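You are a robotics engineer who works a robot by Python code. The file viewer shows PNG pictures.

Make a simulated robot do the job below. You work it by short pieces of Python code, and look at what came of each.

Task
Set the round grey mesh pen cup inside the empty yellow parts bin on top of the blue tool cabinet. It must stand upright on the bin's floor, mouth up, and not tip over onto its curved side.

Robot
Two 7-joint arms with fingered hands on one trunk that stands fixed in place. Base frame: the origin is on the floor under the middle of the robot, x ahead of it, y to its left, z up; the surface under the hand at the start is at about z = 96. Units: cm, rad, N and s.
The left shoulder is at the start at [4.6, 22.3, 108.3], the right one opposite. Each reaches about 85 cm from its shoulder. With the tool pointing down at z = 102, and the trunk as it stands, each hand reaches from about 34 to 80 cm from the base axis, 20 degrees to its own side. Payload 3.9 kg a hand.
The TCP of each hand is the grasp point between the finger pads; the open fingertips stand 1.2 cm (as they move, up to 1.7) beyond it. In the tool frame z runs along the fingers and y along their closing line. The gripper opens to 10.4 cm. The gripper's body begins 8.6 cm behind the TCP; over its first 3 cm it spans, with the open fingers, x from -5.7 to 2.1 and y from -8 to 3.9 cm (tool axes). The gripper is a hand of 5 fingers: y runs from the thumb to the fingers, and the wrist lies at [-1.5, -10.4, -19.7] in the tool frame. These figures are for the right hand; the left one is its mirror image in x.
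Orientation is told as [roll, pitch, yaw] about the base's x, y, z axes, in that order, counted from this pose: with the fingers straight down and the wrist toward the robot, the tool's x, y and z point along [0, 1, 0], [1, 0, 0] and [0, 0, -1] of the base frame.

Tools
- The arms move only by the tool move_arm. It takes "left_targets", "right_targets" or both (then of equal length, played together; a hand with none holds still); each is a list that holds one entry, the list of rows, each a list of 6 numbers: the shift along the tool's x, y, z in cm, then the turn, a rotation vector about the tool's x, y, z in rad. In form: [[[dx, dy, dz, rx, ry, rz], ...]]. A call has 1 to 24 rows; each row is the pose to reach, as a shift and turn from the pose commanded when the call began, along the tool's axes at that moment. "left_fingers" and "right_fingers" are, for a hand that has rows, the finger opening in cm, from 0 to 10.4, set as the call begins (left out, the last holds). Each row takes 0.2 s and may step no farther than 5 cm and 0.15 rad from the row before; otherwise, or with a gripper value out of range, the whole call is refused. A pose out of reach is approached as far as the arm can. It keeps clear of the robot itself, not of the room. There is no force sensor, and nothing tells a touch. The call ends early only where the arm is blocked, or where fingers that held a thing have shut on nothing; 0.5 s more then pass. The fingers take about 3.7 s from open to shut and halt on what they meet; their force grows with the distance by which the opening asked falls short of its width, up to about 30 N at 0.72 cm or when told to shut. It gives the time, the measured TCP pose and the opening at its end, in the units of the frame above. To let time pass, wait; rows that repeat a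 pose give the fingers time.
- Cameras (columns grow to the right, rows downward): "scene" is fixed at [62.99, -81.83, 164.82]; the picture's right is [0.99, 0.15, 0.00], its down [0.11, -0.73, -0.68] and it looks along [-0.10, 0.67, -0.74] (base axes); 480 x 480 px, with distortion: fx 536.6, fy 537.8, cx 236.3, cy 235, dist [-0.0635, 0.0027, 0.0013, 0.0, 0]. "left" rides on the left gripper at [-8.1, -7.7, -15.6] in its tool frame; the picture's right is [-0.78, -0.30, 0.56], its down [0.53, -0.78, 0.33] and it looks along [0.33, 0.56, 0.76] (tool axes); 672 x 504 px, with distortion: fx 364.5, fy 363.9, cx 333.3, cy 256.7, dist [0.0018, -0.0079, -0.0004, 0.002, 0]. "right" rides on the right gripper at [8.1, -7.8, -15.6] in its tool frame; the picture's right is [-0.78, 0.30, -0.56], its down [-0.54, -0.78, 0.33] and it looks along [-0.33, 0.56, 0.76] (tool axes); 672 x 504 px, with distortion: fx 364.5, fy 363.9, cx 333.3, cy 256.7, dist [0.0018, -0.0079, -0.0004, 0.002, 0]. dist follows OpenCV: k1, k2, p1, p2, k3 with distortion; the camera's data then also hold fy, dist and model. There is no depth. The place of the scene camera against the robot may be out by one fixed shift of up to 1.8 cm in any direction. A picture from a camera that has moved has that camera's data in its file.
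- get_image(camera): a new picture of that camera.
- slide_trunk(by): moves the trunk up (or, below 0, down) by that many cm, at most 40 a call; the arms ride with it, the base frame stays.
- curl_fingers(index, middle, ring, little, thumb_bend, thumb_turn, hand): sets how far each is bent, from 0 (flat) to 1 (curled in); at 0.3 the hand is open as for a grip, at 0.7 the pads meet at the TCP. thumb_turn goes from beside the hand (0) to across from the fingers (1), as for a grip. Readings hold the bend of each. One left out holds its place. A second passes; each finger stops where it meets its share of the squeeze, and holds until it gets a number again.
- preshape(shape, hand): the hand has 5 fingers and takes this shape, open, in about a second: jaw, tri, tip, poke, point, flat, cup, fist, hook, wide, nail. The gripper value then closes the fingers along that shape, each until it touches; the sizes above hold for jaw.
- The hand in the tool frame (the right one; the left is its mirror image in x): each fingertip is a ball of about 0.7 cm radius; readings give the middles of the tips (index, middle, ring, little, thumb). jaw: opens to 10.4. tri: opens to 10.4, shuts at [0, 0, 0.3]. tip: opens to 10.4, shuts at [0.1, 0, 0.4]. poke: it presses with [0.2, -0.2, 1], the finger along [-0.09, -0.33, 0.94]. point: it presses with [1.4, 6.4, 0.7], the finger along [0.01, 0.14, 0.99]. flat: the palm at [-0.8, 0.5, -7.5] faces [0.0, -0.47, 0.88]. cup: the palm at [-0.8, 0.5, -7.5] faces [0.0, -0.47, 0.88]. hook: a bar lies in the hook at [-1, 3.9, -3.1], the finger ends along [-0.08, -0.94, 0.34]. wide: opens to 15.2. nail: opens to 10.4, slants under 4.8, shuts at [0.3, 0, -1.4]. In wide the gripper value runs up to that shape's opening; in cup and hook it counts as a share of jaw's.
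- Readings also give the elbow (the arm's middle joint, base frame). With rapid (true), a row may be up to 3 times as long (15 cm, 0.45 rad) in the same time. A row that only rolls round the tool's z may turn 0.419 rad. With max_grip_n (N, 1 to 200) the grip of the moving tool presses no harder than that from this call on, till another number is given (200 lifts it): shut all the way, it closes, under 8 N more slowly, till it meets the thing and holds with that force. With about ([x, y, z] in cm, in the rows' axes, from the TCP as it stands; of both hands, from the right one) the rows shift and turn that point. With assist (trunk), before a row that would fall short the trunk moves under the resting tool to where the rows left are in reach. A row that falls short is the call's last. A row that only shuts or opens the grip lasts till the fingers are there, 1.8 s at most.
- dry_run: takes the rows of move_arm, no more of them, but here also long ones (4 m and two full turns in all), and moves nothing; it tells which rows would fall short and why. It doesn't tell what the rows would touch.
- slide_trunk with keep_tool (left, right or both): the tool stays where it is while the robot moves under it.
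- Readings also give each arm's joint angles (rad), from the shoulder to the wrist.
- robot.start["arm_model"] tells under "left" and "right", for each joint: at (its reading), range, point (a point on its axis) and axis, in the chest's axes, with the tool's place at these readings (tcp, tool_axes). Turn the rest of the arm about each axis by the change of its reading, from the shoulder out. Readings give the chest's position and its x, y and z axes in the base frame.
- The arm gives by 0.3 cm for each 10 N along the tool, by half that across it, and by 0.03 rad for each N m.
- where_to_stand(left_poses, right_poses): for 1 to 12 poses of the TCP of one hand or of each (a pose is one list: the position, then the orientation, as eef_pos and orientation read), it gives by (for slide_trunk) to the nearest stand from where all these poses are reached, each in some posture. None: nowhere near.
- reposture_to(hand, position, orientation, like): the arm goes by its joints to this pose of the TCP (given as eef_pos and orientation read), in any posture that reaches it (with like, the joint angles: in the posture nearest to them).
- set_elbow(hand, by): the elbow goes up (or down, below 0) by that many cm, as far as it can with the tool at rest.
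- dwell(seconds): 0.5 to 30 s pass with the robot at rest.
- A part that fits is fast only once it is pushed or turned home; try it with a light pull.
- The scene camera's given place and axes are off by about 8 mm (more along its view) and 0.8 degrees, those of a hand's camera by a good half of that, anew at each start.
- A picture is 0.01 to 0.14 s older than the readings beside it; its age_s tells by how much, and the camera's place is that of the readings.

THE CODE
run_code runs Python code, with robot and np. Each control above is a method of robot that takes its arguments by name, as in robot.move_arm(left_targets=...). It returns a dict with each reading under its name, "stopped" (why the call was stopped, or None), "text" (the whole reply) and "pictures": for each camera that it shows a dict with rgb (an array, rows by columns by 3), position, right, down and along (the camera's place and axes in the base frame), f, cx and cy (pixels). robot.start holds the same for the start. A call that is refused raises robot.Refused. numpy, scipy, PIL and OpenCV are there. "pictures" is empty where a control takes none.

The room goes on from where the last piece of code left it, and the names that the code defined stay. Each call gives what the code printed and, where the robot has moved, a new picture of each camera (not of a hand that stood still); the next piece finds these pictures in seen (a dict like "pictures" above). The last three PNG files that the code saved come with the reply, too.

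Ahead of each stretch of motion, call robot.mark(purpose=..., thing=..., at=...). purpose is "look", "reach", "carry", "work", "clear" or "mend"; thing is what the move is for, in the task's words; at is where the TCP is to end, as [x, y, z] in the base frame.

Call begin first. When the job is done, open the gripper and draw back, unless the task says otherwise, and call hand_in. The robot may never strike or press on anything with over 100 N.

Request:
begin()

```text
The code runs in /workdir/runs/start0.
t: 0.0
left_eef_pos: [43.53, -4.46, 119.82]
left_orientation: [0.002, 0.004, 0.0]
left_gripper_width: 10.36
left_shape: jaw
left_bend: [0.3, 0.3, 0.3, 0.3, 0.3, 0.97]
left_fingertips: [[-0.6, 5.79, 0.32], [1.03, 5.97, 0.39], [2.76, 6.02, -0.06], [4.28, 5.64, -1.93], [0.03, -5.86, 0.23]]
left_joint angles: [2.176, 0.093, -1.093, 1.494, 1.349, -2.011, 1.312]
left_elbow: [33.55, 23.61, 124.22]
right_eef_pos: [39.42, -46.99, 117.95]
right_orientation: [0.002, 0.002, -0.002]
right_gripper_width: 10.36
right_shape: jaw
right_bend: [0.3, 0.3, 0.3, 0.3, 0.3, 0.97]
right_fingertips: [[0.62, 5.82, 0.35], [-1.08, 5.88, 0.38], [-2.8, 5.93, 0.05], [-4.33, 5.72, -1.97], [0.0, -5.84, 0.18]]
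right_joint angles: [1.854, 1.278, -0.661, 1.63, 1.447, -2.012, 0.262]
right_elbow: [15.0, -53.34, 111.5]
trunk travel left (down, up): [-20.4, 18.7]
chest position: [0.74, -0.29, 108.73]
chest axes: [[0.9919, -0.0001, -0.127], [0.0004, 1.0, 0.0023], [0.127, -0.0023, 0.9919]]
at 0 s; pictures: scene, right, left
```

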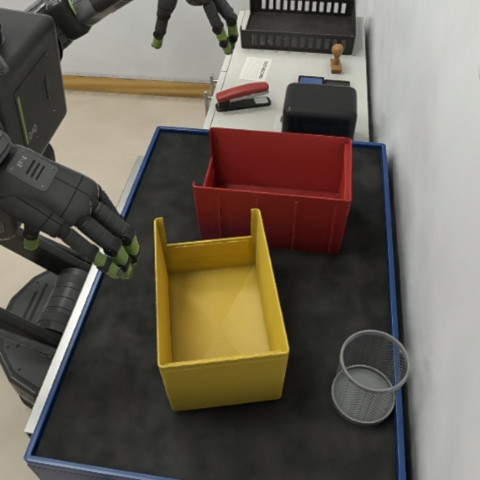

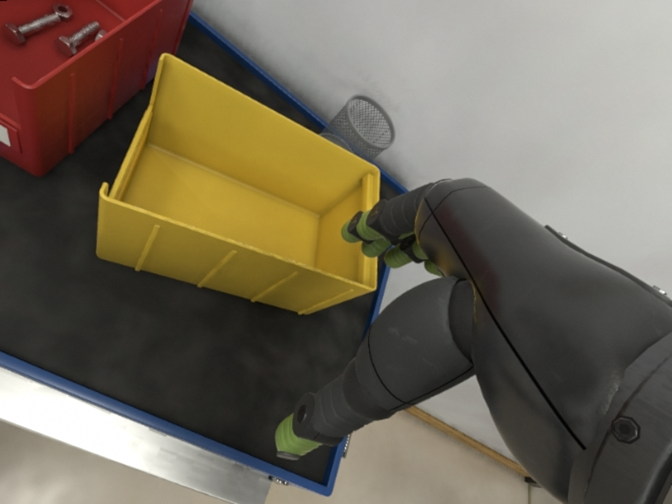

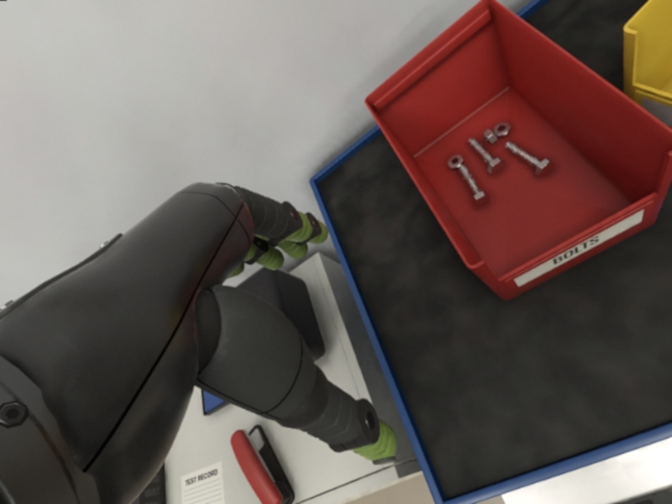

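```python
import numpy as np, cv2, json
from PIL import Image
S=robot.start
print(S.keys())
P=S['pictures']
for k,p in P.items():
    print(k,{a:b for a,b in p.items() if a!='rgb'})
print(S['arm_model'])
def up(rgb,box,s,name):
    x0,y0,x1,y1=box
    im=Image.fromarray(rgb[y0:y1,x0:x1]).resize(((x1-x0)*s,(y1-y0)*s),Image.BICUBIC); im.save(name)
up(P['scene']['rgb'],(0,0,480,480),2,'a.png')
up(P['scene']['rgb'],(310,310,430,440),8,'b.png')
up(P['right']['rgb'],(290,70,430,210),7,'c.png')
```

```text
dict_keys(['stopped', 'text', 't', 'left_eef_pos', 'left_orientation', 'left_gripper_width', 'left_shape', 'left_bend', 'left_fingertips', 'left_joint angles', 'left_elbow', 'right_eef_pos', 'right_orientation', 'right_gripper_width', 'right_shape', 'right_bend', 'right_fingertips', 'right_joint angles', 'right_elbow', 'trunk travel left (down, up)', 'chest position', 'chest axes', 'pictures', 'arm_model'])
scene {'position': array([ 62.99, -81.83, 164.82]), 'right': array([0.9892, 0.1465, 0.    ]), 'down': array([ 0.1078, -0.7276, -0.6774]), 'along': array([-0.0992,  0.6701, -0.7356]), 'f': 536.6, 'cx': 236.3, 'cy': 235.0, 'fy': 537.8, 'dist': array([-0.0635,  0.0027,  0.0013,  0.    ,  0.    ]), 'model': 'radial', 'age_s': 0.065}
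right {'position': array([ 31.58, -38.65, 133.67]), 'right': array([ 0.2956, -0.7767,  0.5561]), 'down': array([-0.7772, -0.5341, -0.3328]), 'along': array([ 0.5554, -0.3338, -0.7616]), 'f': 364.5, 'cx': 333.3, 'cy': 256.7, 'fy': 363.9, 'dist': array([ 0.0018, -0.0079, -0.0004,  0.002 ,  0.    ]), 'model': 'radial', 'age_s': 0.041}
left {'position': array([ 35.76, -12.48, 135.26]), 'right': array([-0.2967, -0.7759, -0.5568]), 'down': array([-0.7778,  0.5346, -0.3305]), 'along': array([ 0.5541,  0.3349, -0.7621]), 'f': 364.5, 'cx': 333.3, 'cy': 256.7, 'fy': 363.9, 'dist': array([ 0.0018, -0.0079, -0.0004,  0.002 ,  0.    ]), 'model': 'radial', 'age_s': 0.048}
{'left': {'at': [2.17573, 0.0925, -1.09223, 1.494, 1.34966, -2.01062, 1.31301], 'range': [[-1.15192, 2.96706], [-0.40143, 2.56563], [-2.56563, 2.56563], [0.03491, 2.51327], [-2.86234, 2.86234], [-2.00713, 2.00713], [-3.00197, 3.00197]], 'point': [[3.88, 15.6, 0.02], [3.88, 22.55, 0.0], [11.92, 23.47, 5.57], [30.3, 23.85, 19.43], [30.69, 15.72, 25.04], [27.98, -2.23, 34.69], [31.82, -2.24, 30.75]], 'axis': [[-0.0003, -1.0, 0.0023], [-0.5696, 0.002, 0.8219], [-0.8184, -0.0935, -0.5669], [0.5404, -0.4604, -0.7043], [0.1317, 0.873, -0.4696], [-0.6922, -0.2581, -0.674], [-0.6982, 0.0028, 0.7159]], 'slides': [False, False, False, False, False, False, False], 'tcp': [40.84, -3.8, 16.46], 'tool_axes': [[-0.0004, 1.0, -0.0043], [0.9919, 0.001, 0.1267], [0.1267, -0.0042, -0.9919]]}, 'right': {'at': [1.85424, 1.27706, -0.662, 1.63084, 1.44688, -2.01306, 0.26215], 'range': [[-1.15192, 2.96706], [-0.40143, 2.56563], [-2.56563, 2.56563], [0.03491, 2.51327], [-2.86234, 2.86234], [-2.00713, 2.00713], [-3.00197, 3.00197]], 'point': [[3.87, -15.11, 0.09], [3.87, -22.06, 0.1], [6.59, -31.46, 0.92], [13.65, -53.05, 4.68], [17.4, -52.64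, 13.81], [24.1, -47.77, 32.63], [27.94, -47.79, 28.69]], 'axis': [[-0.0003, -1.0, 0.0023], [0.2808, -0.0023, -0.9598], [0.2776, -0.9571, 0.0835], [-0.8972, -0.2273, 0.3786], [0.3261, 0.237, 0.9151], [0.1845, -0.9654, 0.1843], [0.6984, -0.0031, -0.7157]], 'slides': [False, False, False, False, False, False, False], 'tcp': [36.97, -46.35, 14.39], 'tool_axes': [[0.001, 1.0, -0.0034], [0.9919, -0.0005, 0.1271], [0.1271, -0.0035, -0.9919]]}}
at 0 s; pictures: a.png, b.png, c.png
```

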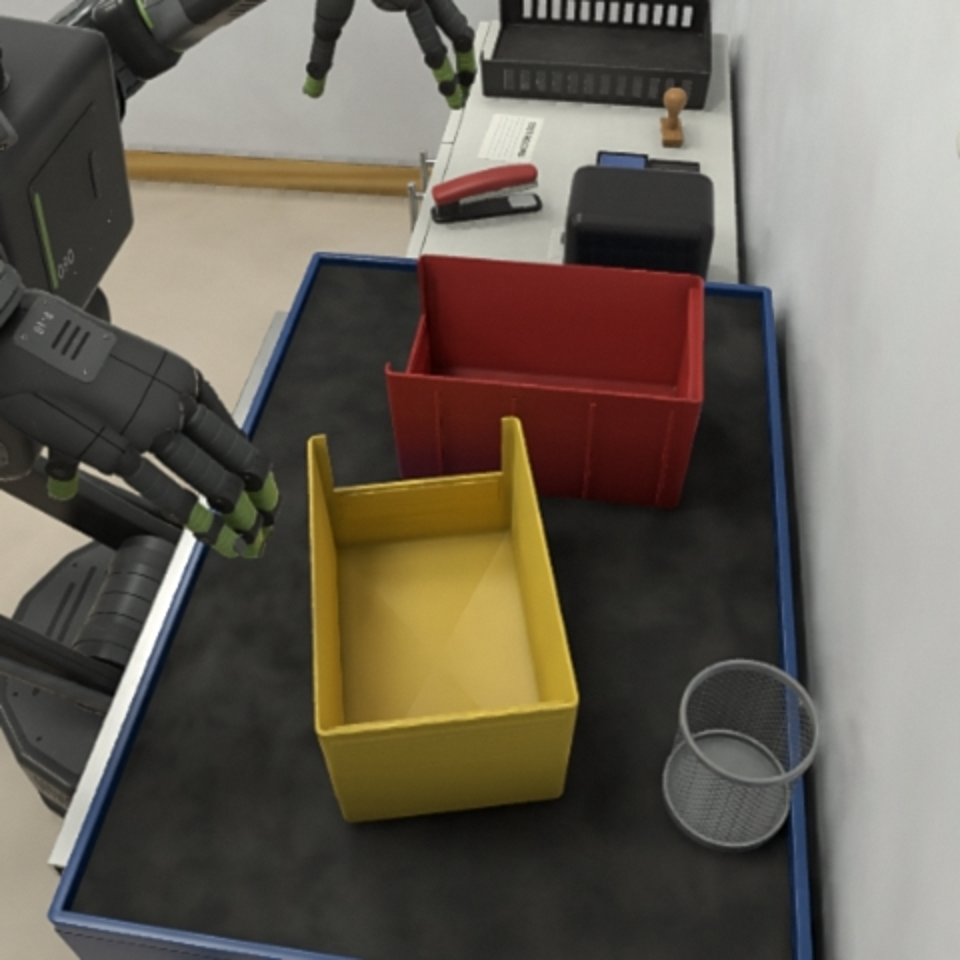

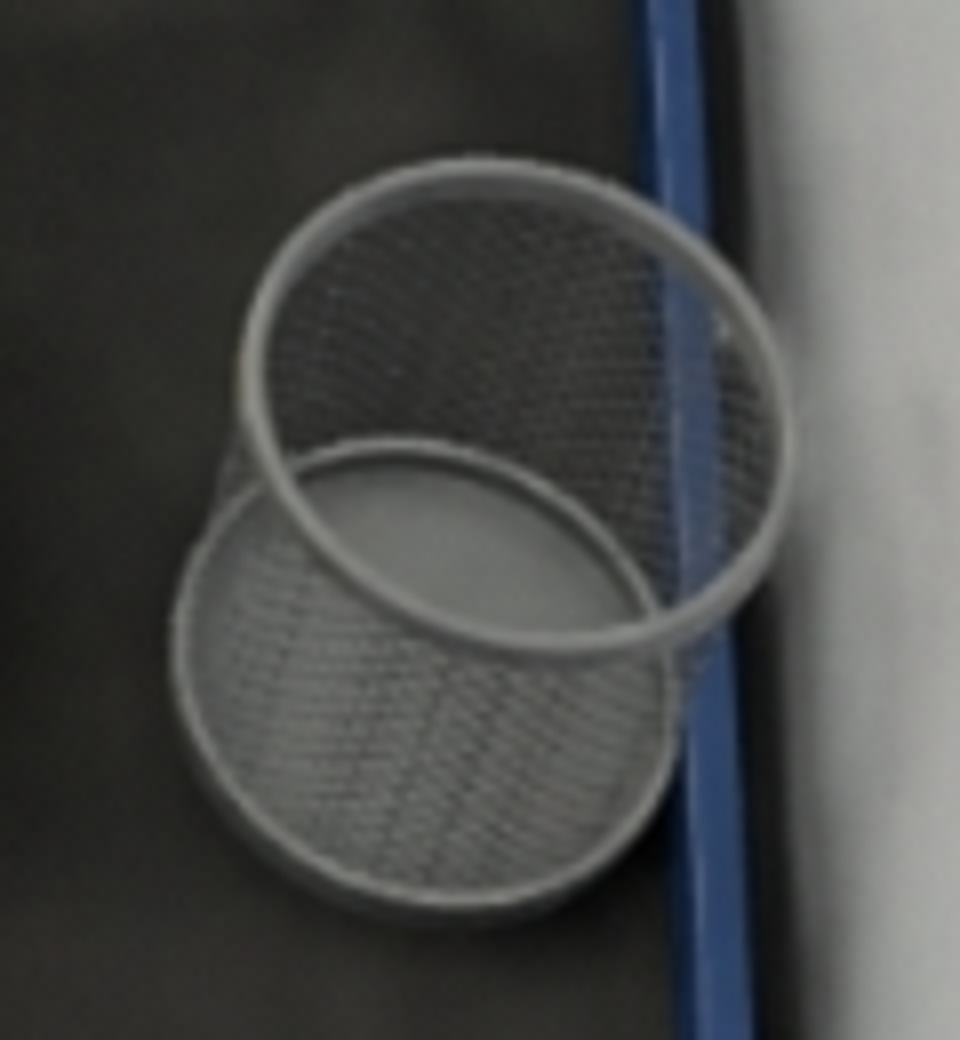

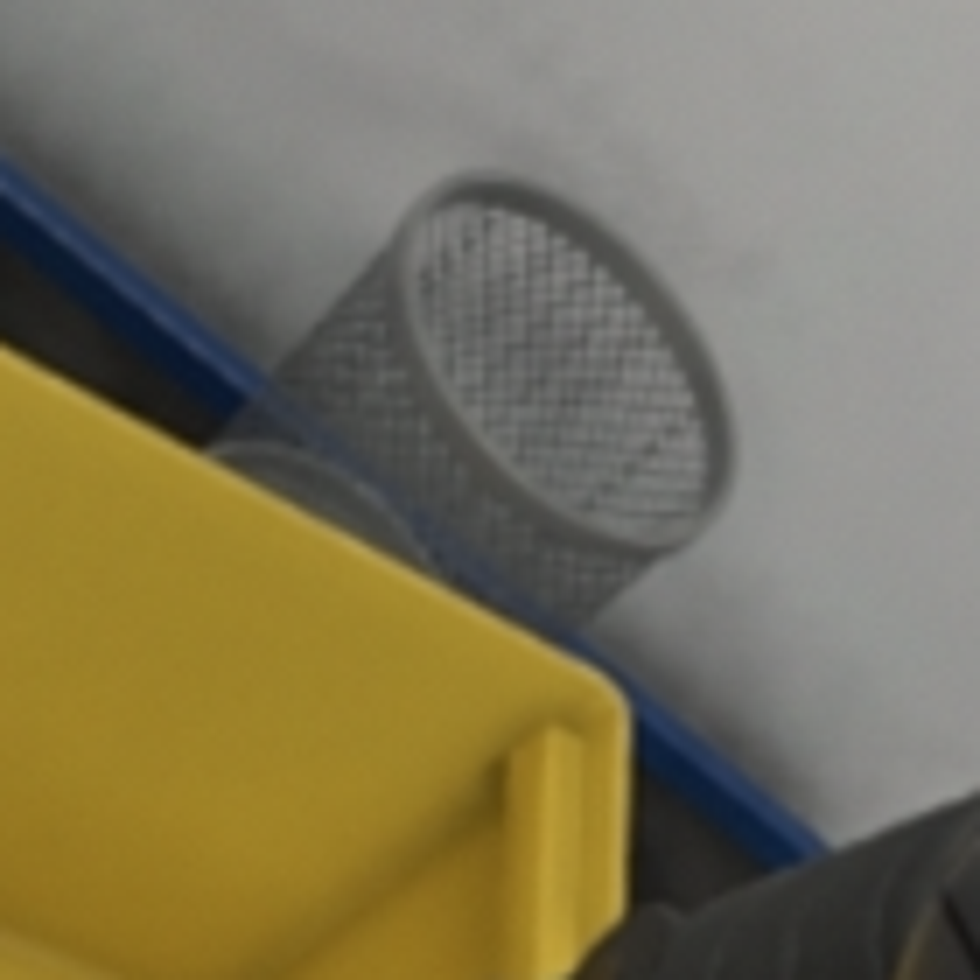

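```python
from scipy.spatial.transform import Rotation as Rot
from scipy.optimize import least_squares
def K(p): return np.array([[p['f'],0,p['cx']],[0,p.get('fy',p['f']),p['cy']],[0,0,1.]])
def Rc(p): return np.array([p['right'],p['down'],p['along']])
def ray(p,uv):
    n=cv2.undistortPoints(np.array([[uv]],float),K(p),np.array(p['dist'],float))[0,0]
    d=Rc(p).T@np.array([n[0],n[1],1]); return np.array(p['position'],float),d/np.linalg.norm(d)
def onz(p,uv,z):
    o,d=ray(p,uv); return o+d*(z-o[2])/d[2]
def proj(p,X):
    X=np.atleast_2d(X).astype(float); c=(X-p['position'])@Rc(p).T
    return cv2.projectPoints(c,np.zeros(3),np.zeros(3),K(p),np.array(p['dist'],float))[0][:,0]
def tri(obs):
    A=np.zeros((3,3));b=np.zeros(3);rs=[ray(p,uv) for p,uv in obs]
    for o,d in rs:
        M=np.eye(3)-np.outer(d,d);A+=M;b+=M@o
    X=np.linalg.solve(A,b)
    return X.round(2),[round(float(np.linalg.norm(np.cross(X-o,d))),2) for o,d in rs]
sc,rc,lc=P['scene'],P['right'],P['left']
def grid(p,box,s,name,step=10):
    x0,y0,x1,y1=box
    im=cv2.resize(p['rgb'][y0:y1,x0:x1],None,fx=s,fy=s,interpolation=cv2.INTER_CUBIC).copy()
    for x in range((x0//step+1)*step,x1,step):
        X=int((x-x0+.5)*s); cv2.line(im,(X,0),(X,8),(255,255,255),1); 
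        if (x//step)%2==0: cv2.putText(im,str(x),(X-12,20),0,0.4,(255,0,255),1)
    for y in range((y0//step+1)*step,y1,step):
        Y=int((y-y0+.5)*s); cv2.line(im,(0,Y),(8,Y),(255,255,255),1); 
        if (y//step)%2==0: cv2.putText(im,str(y),(10,Y+4),0,0.4,(255,0,255),1)
    Image.fromarray(im).save(name)
grid(sc,(130,190,310,430),5,'a.png')
grid(rc,(80,40,400,330),4,'b.png')
grid(rc,(0,330,400,504),3,'c.png')
```

```text
at 0 s; pictures: a.png, b.png, c.png
```

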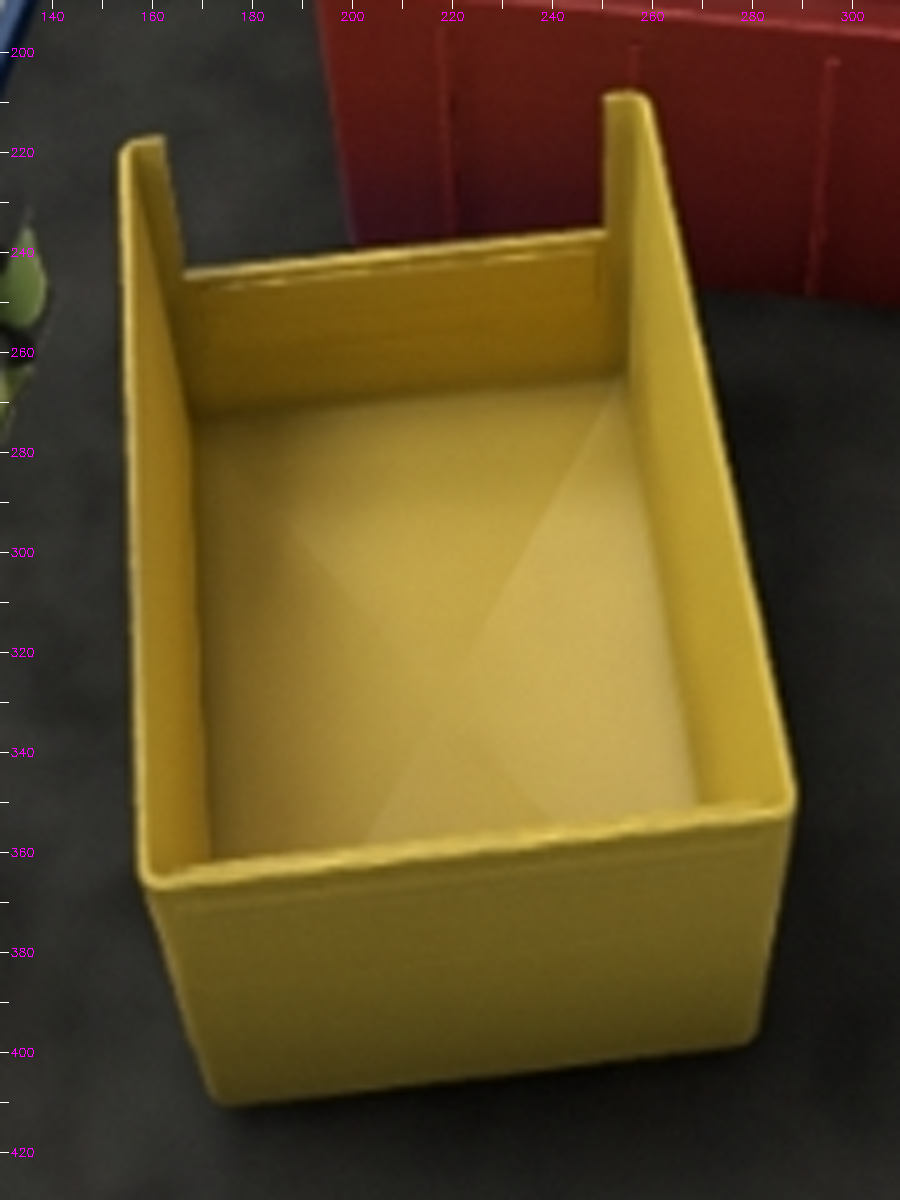

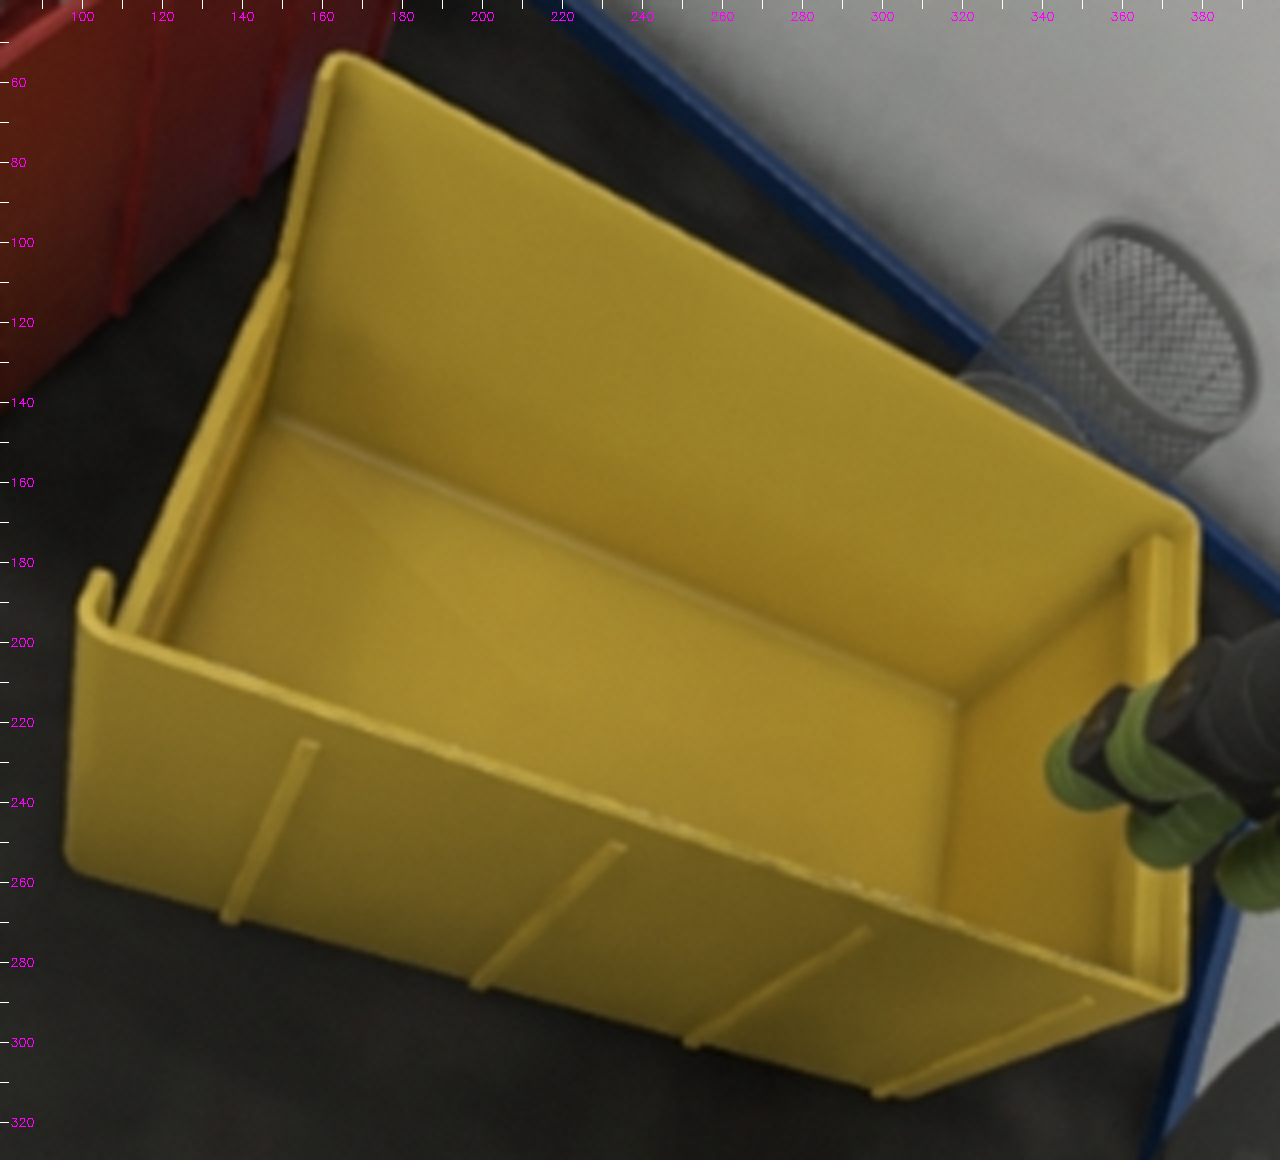

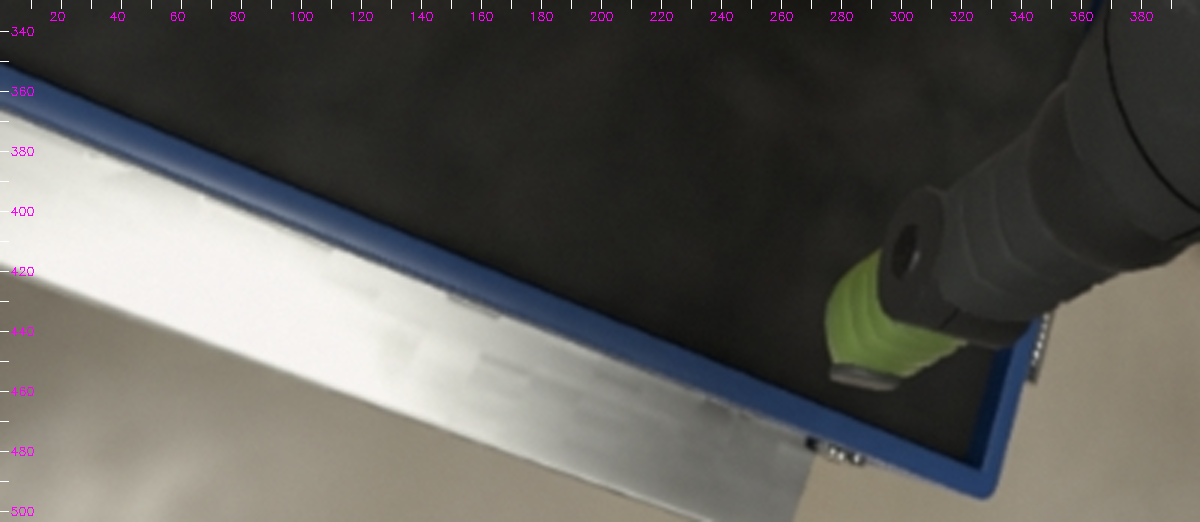

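```python
pairs={'top far-left(near robot, +y)':((154.5,219),(101,194)),
'top far-right':((258,209),(164,54)),
'top near-right':((287.5,351),(378,168)),
'top near-left':((159,366),(375,288)),
'floor far-right':((255.5,265),(149,144)),
'bottom near-left':((173,410),(307,314)),
'cab corner':((27,458),(329,493)),
}
for k,(a,b) in pairs.items(): print(k,tri([(sc,a),(rc,b)]))
print('cab far left',tri([(sc,(158,128)),(lc,(440,503))]))
print('cab far right',tri([(sc,(384,145)),(lc,(313,180))]))
print('red',tri([(sc,(351,139)),(lc,(367,101))]))
print('red near',tri([(sc,(350,201)),(lc,(491,0))]))
print('yellow top far-right 3',tri([(lc,(627,29)),(rc,(164,54))]))
print('cup top centre',tri([(sc,(310+517/8-.5,310+408/8-.5)),(rc,(290+566/7-.5,70+362/7-.5))]))
# finger tips check
def toolR(o):
    B=np.array([[0,1,0],[1,0,0],[0,0,-1.]]).T
    return Rot.from_euler('xyz',o).as_matrix()@B
for h in('right','left'):
    R=toolR(S[h+'_orientation']); T=np.array(S[h+'_eef_pos'])+np.array(S[h+'_fingertips'])@R.T
    print(h,proj(sc,T).round(1).tolist(), proj(P[h],T).round(1).tolist())
# rim
rim_s=np.array([(480,165),(600,188),(700,252),(770,360),(788,440),(760,560),(665,625),(560,645),(450,622),(340,552),(275,460),(250,380),(285,260),(370,190)])/8-.5+310
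bot_s=np.array([(390,443),(500,460),(600,527),(655,608),(675,700),(640,810),(550,885),(450,903),(330,870),(230,780),(180,660),(205,555),(300,465)])/8-.5+310
rim_r=np.array([(480,182),(570,213),(660,297),(715,390),(727,460),(700,525),(650,545),(560,518),(470,435),(415,335),(402,260),(430,203)])/7-.5+[290,70]
def fitc(p,uvs,z):
    Q=np.array([onz(p,u,z) for u in uvs])[:,:2]
    r=least_squares(lambda v:np.linalg.norm(Q-v[:2],axis=1)-v[2],[*Q.mean(0),4]); return r.x.round(2),np.std(r.fun).round(3)
for z in(103,104,105,106,107,108): print(z,fitc(sc,rim_s,z),fitc(rc,rim_r,z))
for z in(95,96,97): print(z,fitc(sc,bot_s,z))
```

```text
top far-left(near robot, +y) (array([ 43.32, -32.23, 110.57]), [1.06, 1.06])
top far-right (array([ 57.49, -27.95, 109.7 ]), [1.44, 1.44])
top near-right (array([ 63.51, -49.87, 109.59]), [1.09, 1.09])
top near-left (array([ 49.3 , -53.62, 109.87]), [0.71, 0.71])
floor far-right (array([ 57.28, -28.9 ,  98.25]), [1.54, 1.54])
bottom near-left (array([ 49.62, -53.38,  97.75]), [0.87, 0.87])
cab corner (array([ 33.59, -62.27,  98.63]), [0.43, 0.43])
cab far left (array([ 34.51,   1.57, 101.56]), [0.55, 0.55])
cab far right (array([78.25,  3.4 , 99.25]), [1.89, 1.89])
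red (array([ 70.24, -10.31, 110.25]), [1.73, 1.73])
red near (array([ 70.02, -24.55, 110.05]), [1.64, 1.64])
yellow top far-right 3 (array([ 56.87, -28.94, 108.86]), [0.0, 0.0])
cup top centre (array([ 74.1 , -48.04, 106.46]), [1.24, 1.24])
right [[126.5, 273.2], [122.7, 285.4], [118.1, 296.2], [108.7, 296.3], [26.9, 264.3]] [[351.2, 238.2], [371.6, 252.6], [394.9, 264.7], [435.1, 270.2], [293.1, 442.7]]
left [[222.2, 70.1], [224.9, 65.4], [226.9, 57.6], [226.0, 42.6], [153.1, 62.2]] [[316.9, 234.2], [296.9, 247.0], [271.8, 258.7], [233.6, 266.8], [377.7, 442.1]]
103 (array([ 75.63, -44.48,   4.36]), np.float64(0.044)) (array([ 77.79, -50.03,   4.29]), np.float64(0.033))
104 (array([ 75.43, -45.08,   4.29]), np.float64(0.044)) (array([ 76.29, -49.66,   4.15]), np.float64(0.032))
105 (array([ 75.22, -45.69,   4.22]), np.float64(0.043)) (array([ 74.78, -49.29,   4.01]), np.float64(0.031))
106 (array([ 75.02, -46.29,   4.15]), np.float64(0.042)) (array([ 73.27, -48.92,   3.87]), np.float64(0.03))
107 (array([ 74.81, -46.9 ,   4.08]), np.float64(0.041)) (array([ 71.77, -48.55,   3.73]), np.float64(0.029))
108 (array([ 74.61, -47.5 ,   4.01]), np.float64(0.041)) (array([ 70.26, -48.18,   3.59]), np.float64(0.028))
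95 (array([ 75.55, -45.24,   4.32]), np.float64(0.051))
96 (array([ 75.37, -45.76,   4.26]), np.float64(0.05))
97 (array([ 75.19, -46.28,   4.2 ]), np.float64(0.049))
at 0 s; pictures: none, as the robot has not moved
```

```python
grid(sc,(10,215,150,295),8,'a.png',5)
grid(sc,(140,0,250,70),10,'b.png',5)
grid(lc,(280,0,672,320),3,'c.png')
```

```text
at 0 s; pictures: a.png, b.png, c.png
```

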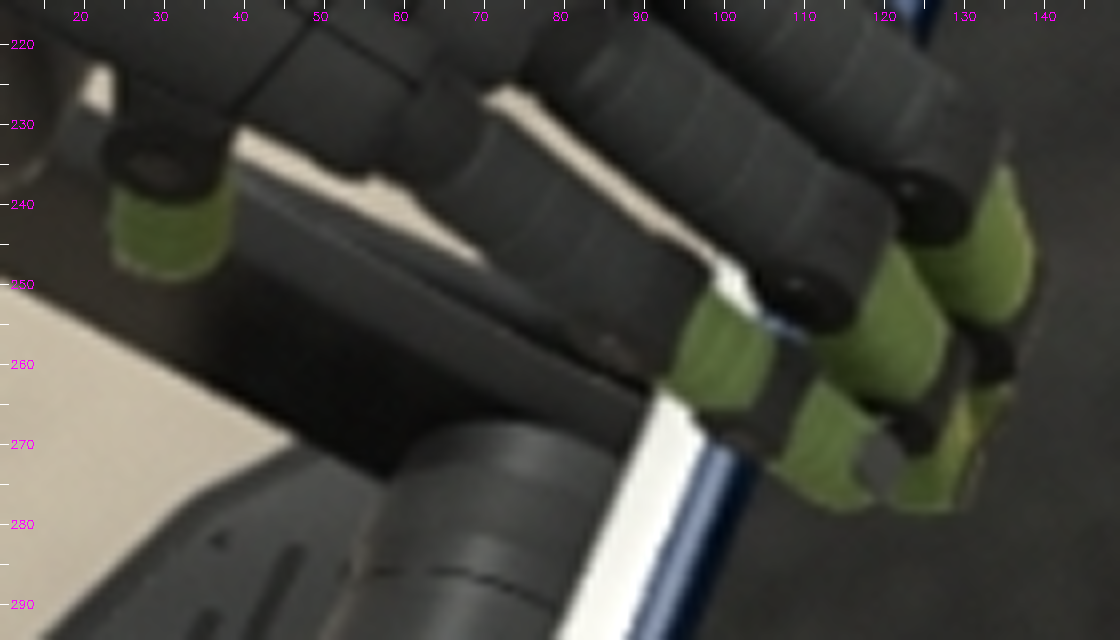

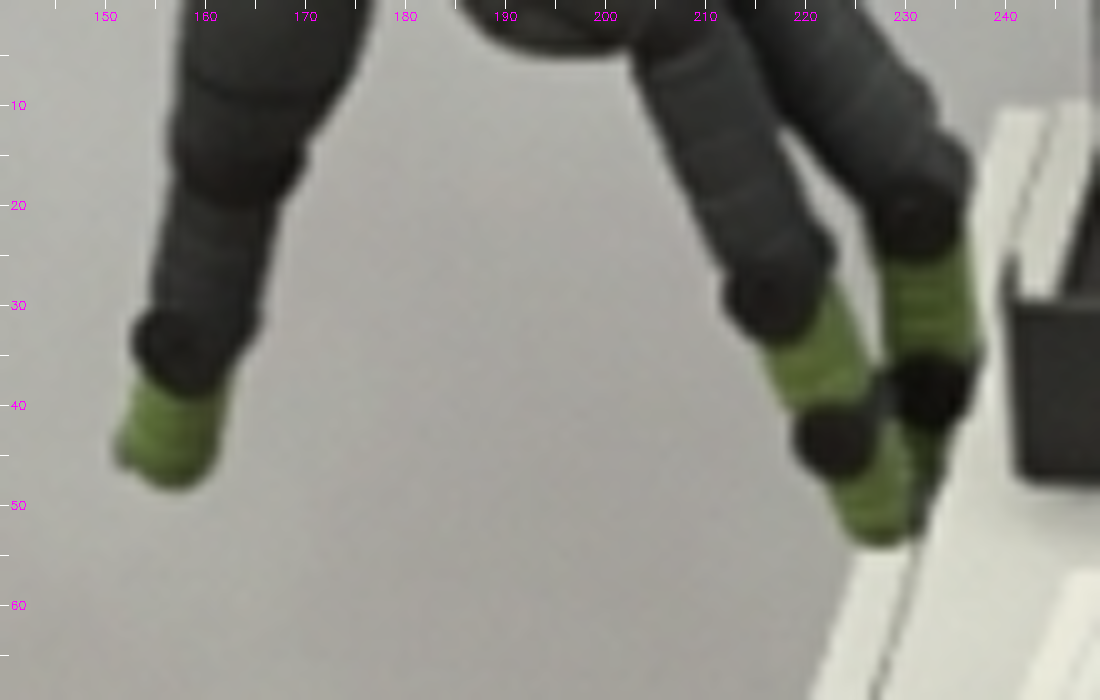

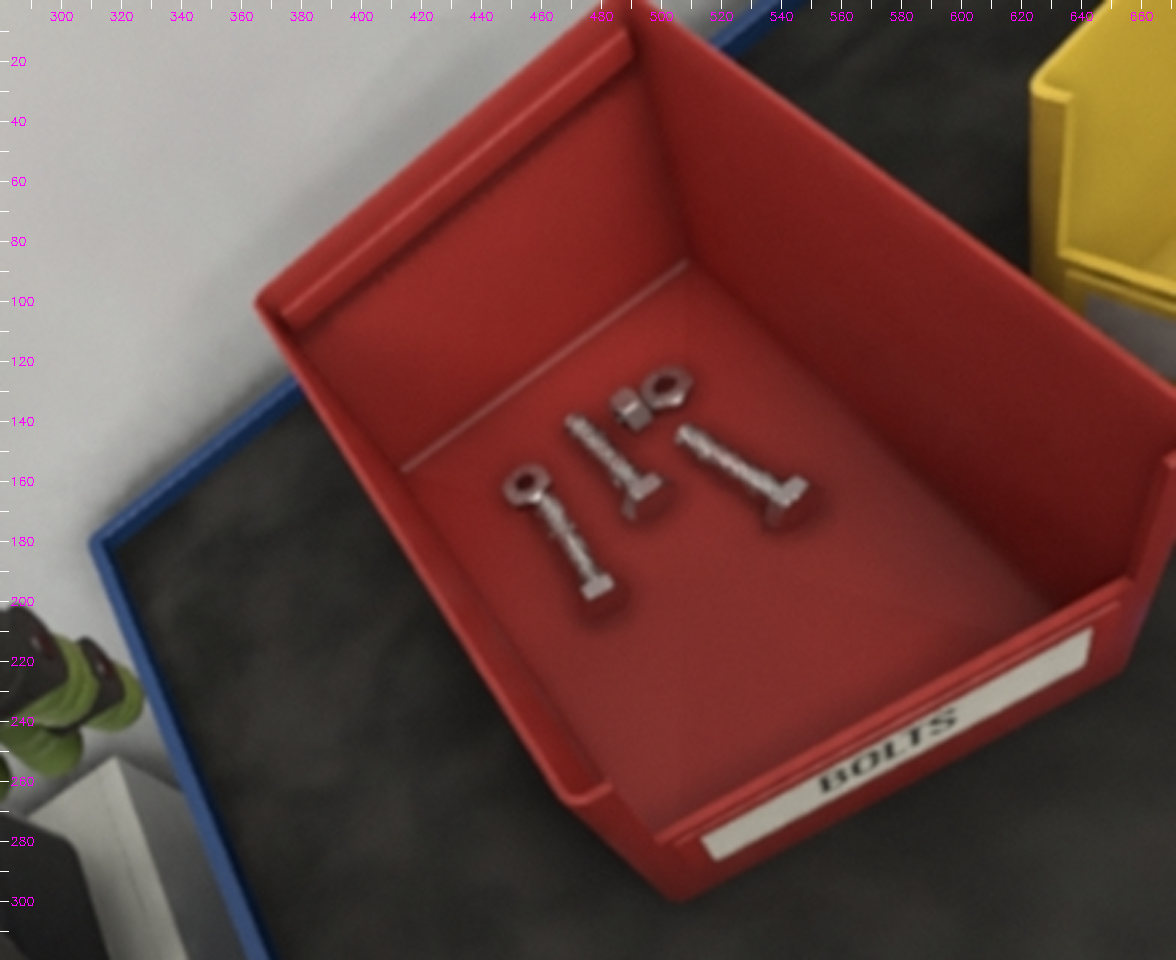

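```python
def adj(p,v):
    q=dict(p); R=Rot.from_rotvec(v[3:6]).as_matrix()@Rc(p)   # error in camera axes
    q['right'],q['down'],q['along']=R; q['position']=np.array(p['position'])+Rc(p).T@v[:3]; return q
def tips(S,h):
    return np.array(S[h+'_eef_pos'])+np.array(S[h+'_fingertips'])@toolR(S[h+'_orientation']).T
TR,TL=tips(S,'right'),tips(S,'left')
known=[('s',TR[4],(31,242.5)),('s',TR[3],(114.5,271.5)),('s',TR[2],(124,272)),('s',TL[4],(156.7,43.7)),('s',TL[0],(227.3,49.7)),
('r',TR[0],(351.5,232)),('r',TR[1],(371.5,246)),('l',TL[0],(316.5,233)),('l',TL[1],(296,247))]
pts={'yFL':{'s':(154.5,219),'r':(101,194)},'yFR':{'s':(258,209),'r':(164,54),'l':(625,28)},'yNR':{'s':(287.5,351),'r':(378,168)},'yNL':{'s':(159,366),'r':(375,288)},
'yfloorFR':{'s':(255.5,265),'r':(149,144)},'ybotNL':{'s':(173,410),'r':(307,314)},'cNL':{'s':(27,458),'r':(329,493)},
'cFR':{'s':(384,145),'l':(312,180)},'rFR':{'s':(351,139),'l':(366,100)},'rNR':{'s':(350,201),'l':(491,-2)},'rFL':{'s':(210,129),'l':(470,266)},
'ynotchR':{'s':(250.5,236),'r':(149.5,107),'l':(633.5,84)},'rNL':{'s':(194,187),'r':(27,88)},
'cup':{'s':(374.1,360.5),'r':(370.4,121.2)}}
names=list(pts); C0={'s':sc,'r':rc,'l':lc}
X0=np.array([tri([(C0[c],u) for c,u in pts[n].items()])[0] for n in names])
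def res(v):
    C={c:adj(C0[c],v[i*6:i*6+6]) for i,c in enumerate('srl')}
    X=v[18:].reshape(-1,3); r=[]
    for c,x,u in known: r+=list((proj(C[c],x)[0]-u)/1.5)
    for n,x in zip(names,X):
        for c,u in pts[n].items(): r+=list((proj(C[c],x)[0]-u)/1.2)
    r+=list(v[:3]/1.3)+list(v[3:6]/0.01)
    for i in(6,12): r+=list(v[i:i+3]/0.35)+list(v[i+3:i+6]/0.006)
    z={n:x[2] for n,x in zip(names,X)}
    for a,b in[('yFL','yFR'),('yFL','yNR'),('yFL','yNL'),('cNL','cFR'),('rFR','rNR'),('rFR','rFL'),('rFR','rNL')]: r.append((z[a]-z[b])/0.1)
    return np.array(r)
o=least_squares(res,np.r_[np.zeros(18),X0.ravel()],loss='soft_l1')
print(o.x[:18].reshape(3,6).round(3), np.abs(o.fun).max(), np.std(o.fun))
XP=dict(zip(names,o.x[18:].reshape(-1,3)))
for n in names: print(n,XP[n].round(2))
vs,vr,vl=o.x[:6],o.x[6:12],o.x[12:18]
sc2,rc2,lc2=adj(sc,vs),adj(rc,vr),adj(lc,vl)
for z in(104,105,105.5,106,107): print(z,fitc(sc2,rim_s,z),fitc(rc2,rim_r,z))
for z in(95,96,96.5,97): print(z,fitc(sc2,bot_s,z))
for u in [(384,145),(391,300),(395,350),(402,478)]: print('lip',onz(sc2,u,XP['cFR'][2]).round(2))
```

```text
[[-2.080e-01  2.527e+00  1.210e+00  5.000e-03  1.100e-02 -1.400e-02]
 [-9.000e-03  3.770e-01  1.270e-01 -0.000e+00 -1.000e-03 -1.100e-02]
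 [ 5.800e-02  6.000e-03 -3.800e-02  3.000e-03  1.000e-03 -1.000e-03]] 1.9435472648920826 0.46280903798777634
yFL [ 43.32 -32.83 108.44]
yFR [ 57.26 -29.13 108.43]
yNR [ 63.31 -51.28 108.44]
yNL [ 49.28 -55.07 108.43]
yfloorFR [ 57.08 -29.98  96.64]
ybotNL [ 49.4  -54.68  96.06]
cNL [ 33.05 -63.66  96.72]
cFR [78.47  3.21 96.73]
rFR [ 70.44 -10.99 108.19]
rNR [ 70.18 -25.78 108.2 ]
rFL [ 47.32 -10.88 108.19]
ynotchR [ 56.31 -29.41 102.82]
rNL [ 47.3  -25.35 108.18]
cup [ 73.6  -49.47 105.48]
104 (array([ 73.91, -48.43,   4.06]), np.float64(0.047)) (array([ 75.97, -50.09,   4.15]), np.float64(0.037))
105 (array([ 73.72, -49.02,   3.99]), np.float64(0.046)) (array([ 74.45, -49.71,   4.01]), np.float64(0.035))
105.5 (array([ 73.63, -49.31,   3.95]), np.float64(0.046)) (array([ 73.7 , -49.52,   3.94]), np.float64(0.035))
106 (array([ 73.53, -49.61,   3.92]), np.float64(0.045)) (array([ 72.94, -49.33,   3.86]), np.float64(0.034))
107 (array([ 73.34, -50.2 ,   3.85]), np.float64(0.045)) (array([ 71.42, -48.95,   3.72]), np.float64(0.033))
95 (array([ 73.95, -48.4 ,   4.12]), np.float64(0.039))
96 (array([ 73.79, -48.92,   4.06]), np.float64(0.038))
96.5 (array([ 73.71, -49.17,   4.03]), np.float64(0.038))
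97 (array([ 73.63, -49.43,   4.  ]), np.float64(0.038))
lip [78.45  3.27 96.73]
lip [ 77.95 -33.88  96.73]
lip [ 78.13 -42.36  96.73]
lip [ 78.19 -59.69  96.73]
at 0 s; pictures: none, as the robot has not moved
```

```python
grid(rc,(380,380,580,504),5,'a.png')
grid(sc,(330,0,480,200),5,'b.png')
for u in[(410,414),(470,450),(520,479)]: print('skirting',onz(rc2,u,0).round(1))
B0=np.array([[0,1,0],[1,0,0],[0,0,-1.]]).T
def mkR(yaw,ty=0,tx=0):
    # yaw about base z; ty: tool z leans toward tool +x ; tx: tool z leans toward tool +y
    return Rot.from_euler('z',yaw,degrees=True).as_matrix()@B0@Rot.from_rotvec(np.radians([-tx,ty,0])).as_matrix()
def ori(R): return Rot.from_matrix(R@B0.T).as_euler('xyz')
for yaw in(-20,-45,-60,-75):
  for ty,tx in[(0,0),(10,0),(10,10),(15,10),(15,15),(20,15),(0,20)]:
    R=mkR(yaw,ty,tx); p=np.array([73.7,-49.4,103.5])
    w=p+R@[-1.5,-10.4,-19.7]
    try: r=robot.where_to_stand(right_poses=[[*map(float,p),*map(float,ori(R))]]); t=r['text']
    except robot.Refused as e: t=str(e)
    print(yaw,ty,tx,w.round(1),np.linalg.norm(w[:2]-[4.6,-22.35]).round(1),t[:150].replace('\n',' '))
```

```text
skirting [  78.4 -161.3    0. ]
skirting [  76.6 -203.7    0. ]
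skirting [  75.2 -244.5    0. ]
-20 0 0 [ 63.4 -47.3 123.2] 63.9 by: None
-20 10 0 [ 62.3 -50.4 122.6] 64.1 by: None
-20 10 10 [ 59.3 -49.2 120.5] 60.9 by: None
-20 15 10 [ 58.8 -50.7 120.1] 61.1 by: None
-20 15 15 [ 57.5 -50.  118.8] 59.7 by: -10.0
-20 20 15 [ 57.  -51.4 118.2] 59.9 by: None
-20 0 20 [ 57.7 -45.2 118.5] 57.8 by: -10.0
-45 0 0 [ 65.3 -43.1 123.2] 64.1 by: None
-45 10 0 [ 62.9 -45.5 122.6] 62.7 by: None
-45 10 10 [ 60.7 -43.1 120.5] 59.8 by: None
-45 15 10 [ 59.6 -44.2 120.1] 59.2 by: -10.0
-45 15 15 [ 58.7 -43.1 118.8] 58.0 by: -10.0
-45 20 15 [ 57.7 -44.2 118.2] 57.4 by: -10.0
-45 0 20 [ 61.  -38.8 118.5] 58.7 by: -10.0
-60 0 0 [ 67.2 -41.1 123.2] 65.4 by: None
-60 10 0 [ 64.3 -42.8 122.6] 63.1 by: None
-60 10 10 [ 62.8 -40.  120.5] 60.8 by: None
-60 15 10 [ 61.5 -40.8 120.1] 59.8 by: None
-60 15 15 [ 60.9 -39.4 118.8] 58.8 by: -10.0
-60 20 15 [ 59.6 -40.2 118.2] 57.9 by: -10.0
-60 0 20 [ 64.1 -35.9 118.5] 61.1 by: None
-75 0 0 [ 69.6 -39.7 123.2] 67.2 by: None
-75 10 0 [ 66.3 -40.6 122.6] 64.3 by: None
-75 10 10 [ 65.6 -37.5 120.5] 62.9 by: None
-75 15 10 [ 64.1 -37.9 120.1] 61.5 by: None
-75 15 15 [ 63.9 -36.5 118.8] 60.9 by: None
-75 20 15 [ 62.5 -36.9 118.2] 59.7 by: -10.0
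-75 0 20 [ 68.  -33.8 118.5] 64.4 by: None
at 0 s; pictures: scene, a.png, b.png
```

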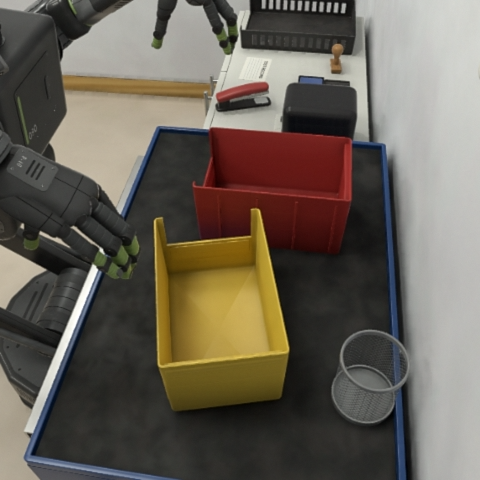

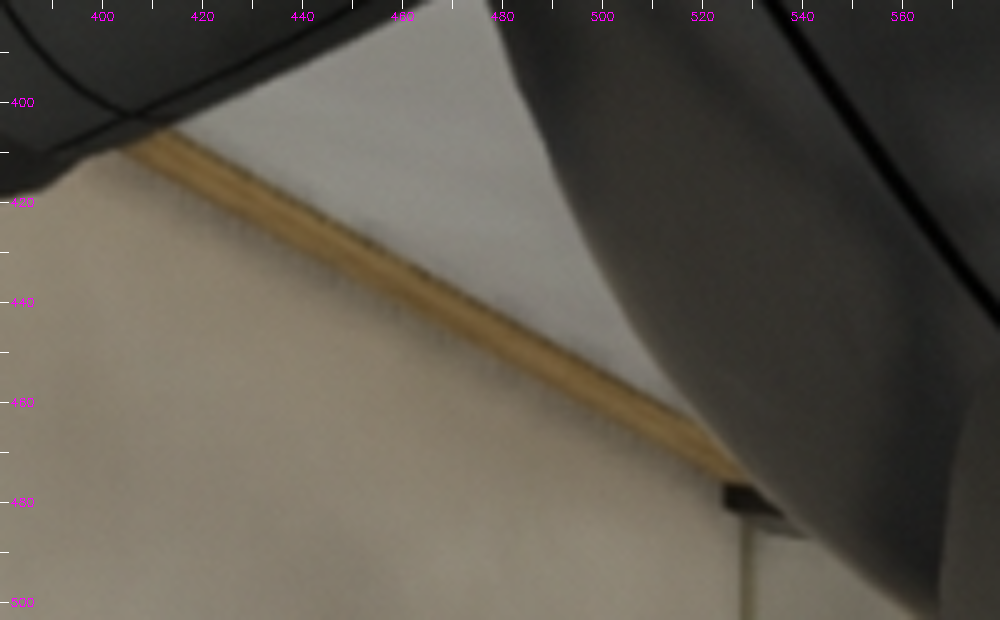

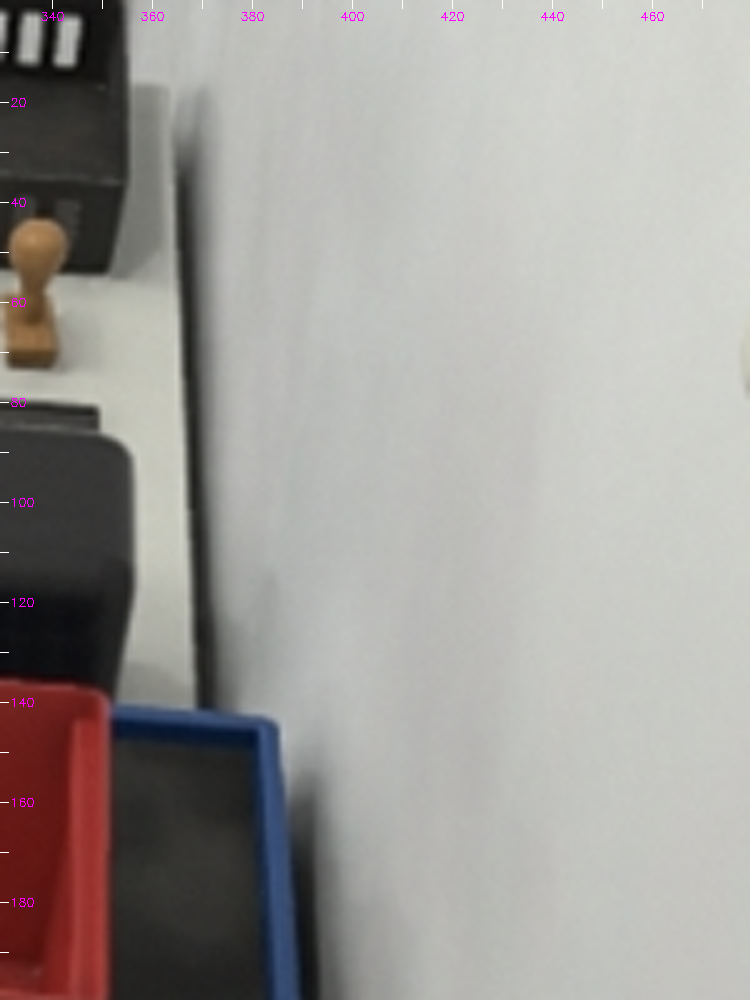

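```python
# finger geometry from the left hand as seen by scene camera
RL=toolR(S['left_orientation']); pL=np.array(S['left_eef_pos'])
for n,u,x in[('iPIP',(216.5,29.5),-1.6),('iDIP',(223,43.5),-1.3),('itip',(227.3,49.7),-.6),('tIP',(157,34.5),-.7),('ttip',(156.7,43.7),0),('t mid',(163,18),-.5),('t inner',(170,13),0),('t inner2',(177,0),0),('i inner',(202,3),-1.2)]:
    o_,d=ray(sc2,u); o_=RL.T@(o_-pL); d=RL.T@d; print(n,(o_+d*(x-o_[0])/d[0]).round(2))
M=S['arm_model']['right']
def fk(q,cp=None,ca=None):
    cp=np.array(S['chest position'] if cp is None else cp); A=np.array(S['chest axes'] if ca is None else ca).T
    R=np.eye(3);t=np.zeros(3);Ps=[]
    for i in range(7):
        p=np.array(M['point'][i]);a=np.array(M['axis'][i]);a=a/np.linalg.norm(a)
        Ps.append(R@p+t)
        Ri=Rot.from_rotvec(a*(q[i]-M['at'][i])).as_matrix()
        t=t+R@(p-Ri@p);R=R@Ri
    return cp+A@(R@np.array(M['tcp'])+t),A@R@np.array(M['tool_axes']).T,cp+np.array(Ps)@A.T
q0=np.array(S['right_joint angles']); print(fk(q0)[0].round(1),fk(q0)[2].round(1))
p0=np.array(S['right_eef_pos']);R0=toolR(S['right_orientation'])
def row(pc,Rcur,p,R): return [*map(float,Rcur.T@(np.array(p)-pc)),*map(float,Rot.from_matrix(Rcur.T@R).as_rotvec())]
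for yaw,ty,tx in[(-60,20,0),(-60,25,0),(-60,30,0),(-60,20,5),(-60,25,5),(-55,20,8),(-65,25,5)]:
    R=mkR(yaw,ty,tx);p=np.array([73.8,-49.3,104.0])
    r=robot.dry_run(right_targets=[[row(p0,R0,[62,-48,117],R),row(p0,R0,p+[-1,0,5],R),row(p0,R0,p,R)]])
    w=p+R@[-1.5,-10.4,-19.7]
    print(yaw,ty,tx,w.round(1),np.linalg.norm(w-[4.6,-22.35,108.3]).round(1),r['text'])
```

```text
iPIP [-1.6   4.52 -3.5 ]
iDIP [-1.3   5.4  -1.07]
itip [-0.6   5.94  0.34]
tIP [-0.7  -5.33 -1.68]
ttip [-0.   -5.8   0.31]
t mid [-0.5  -4.09 -4.4 ]
t inner [ 0.   -3.03 -5.02]
t inner2 [ 0.   -1.72 -7.15]
i inner [-1.2  2.4 -7.4]
[ 39.2 -46.7 118.2] [[  4.6 -15.4 108.3]
 [  4.6 -22.4 108.3]
 [  7.4 -31.8 108.7]
 [ 14.8 -53.4 111.5]
 [ 19.7 -53.  120.1]
 [ 28.7 -48.2 137.9]
 [ 32.  -48.2 133.5]]
-60 20 0 [ 61.5 -44.4 122. ] 62.6 every row is in reach
right fingertips at the last pose, as now bent (base frame): [[77.2, -53.7, 104.2], [75.9, -54.6, 103.5], [74.4, -55.5, 103.3], [72.5, -56.3, 104.6], [70.8, -43.9, 104.1]]
-60 25 0 [ 60.2 -45.1 121.2] 61.5 every row is in reach
right fingertips at the last pose, as now bent (base frame): [[77.2, -53.7, 104.3], [75.9, -54.6, 103.5], [74.5, -55.4, 103.1], [72.5, -56.3, 104.2], [70.8, -43.9, 104.1]]
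-60 30 0 [ 58.9 -45.9 120.3] 60.4 every row is in reach
right fingertips at the last pose, as now bent (base frame): [[77.2, -53.7, 104.3], [76.0, -54.5, 103.4], [74.6, -55.4, 102.9], [72.5, -56.3, 103.8], [70.8, -43.9, 104.1]]
-60 20 5 [ 60.9 -42.9 121. ] 61.2 every row is in reach
right fingertips at the last pose, as now bent (base frame): [[77.1, -53.8, 104.7], [75.8, -54.7, 104.0], [74.3, -55.5, 103.8], [72.4, -56.3, 105.1], [70.9, -43.9, 103.6]]
-60 25 5 [ 59.6 -43.7 120.3] 60.2 every row is in reach
right fingertips at the last pose, as now bent (base frame): [[77.1, -53.8, 104.8], [75.9, -54.7, 104.0], [74.4, -55.5, 103.6], [72.3, -56.3, 104.7], [70.9, -43.9, 103.6]]
-55 20 8 [ 59.9 -43.2 120.4] 60.3 every row is in reach
right fingertips at the last pose, as now bent (base frame): [[77.4, -53.5, 105.0], [76.2, -54.5, 104.3], [74.8, -55.5, 104.1], [72.9, -56.3, 105.4], [70.5, -44.2, 103.3]]
-65 25 5 [ 60.1 -42.4 120.3] 60.3 every row is in reach
right fingertips at the last pose, as now bent (base frame): [[76.7, -54.1, 104.8], [75.4, -54.8, 104.0], [73.8, -55.5, 103.6], [71.7, -56.2, 104.7], [71.4, -43.7, 103.6]]
at 0 s; pictures: scene
```

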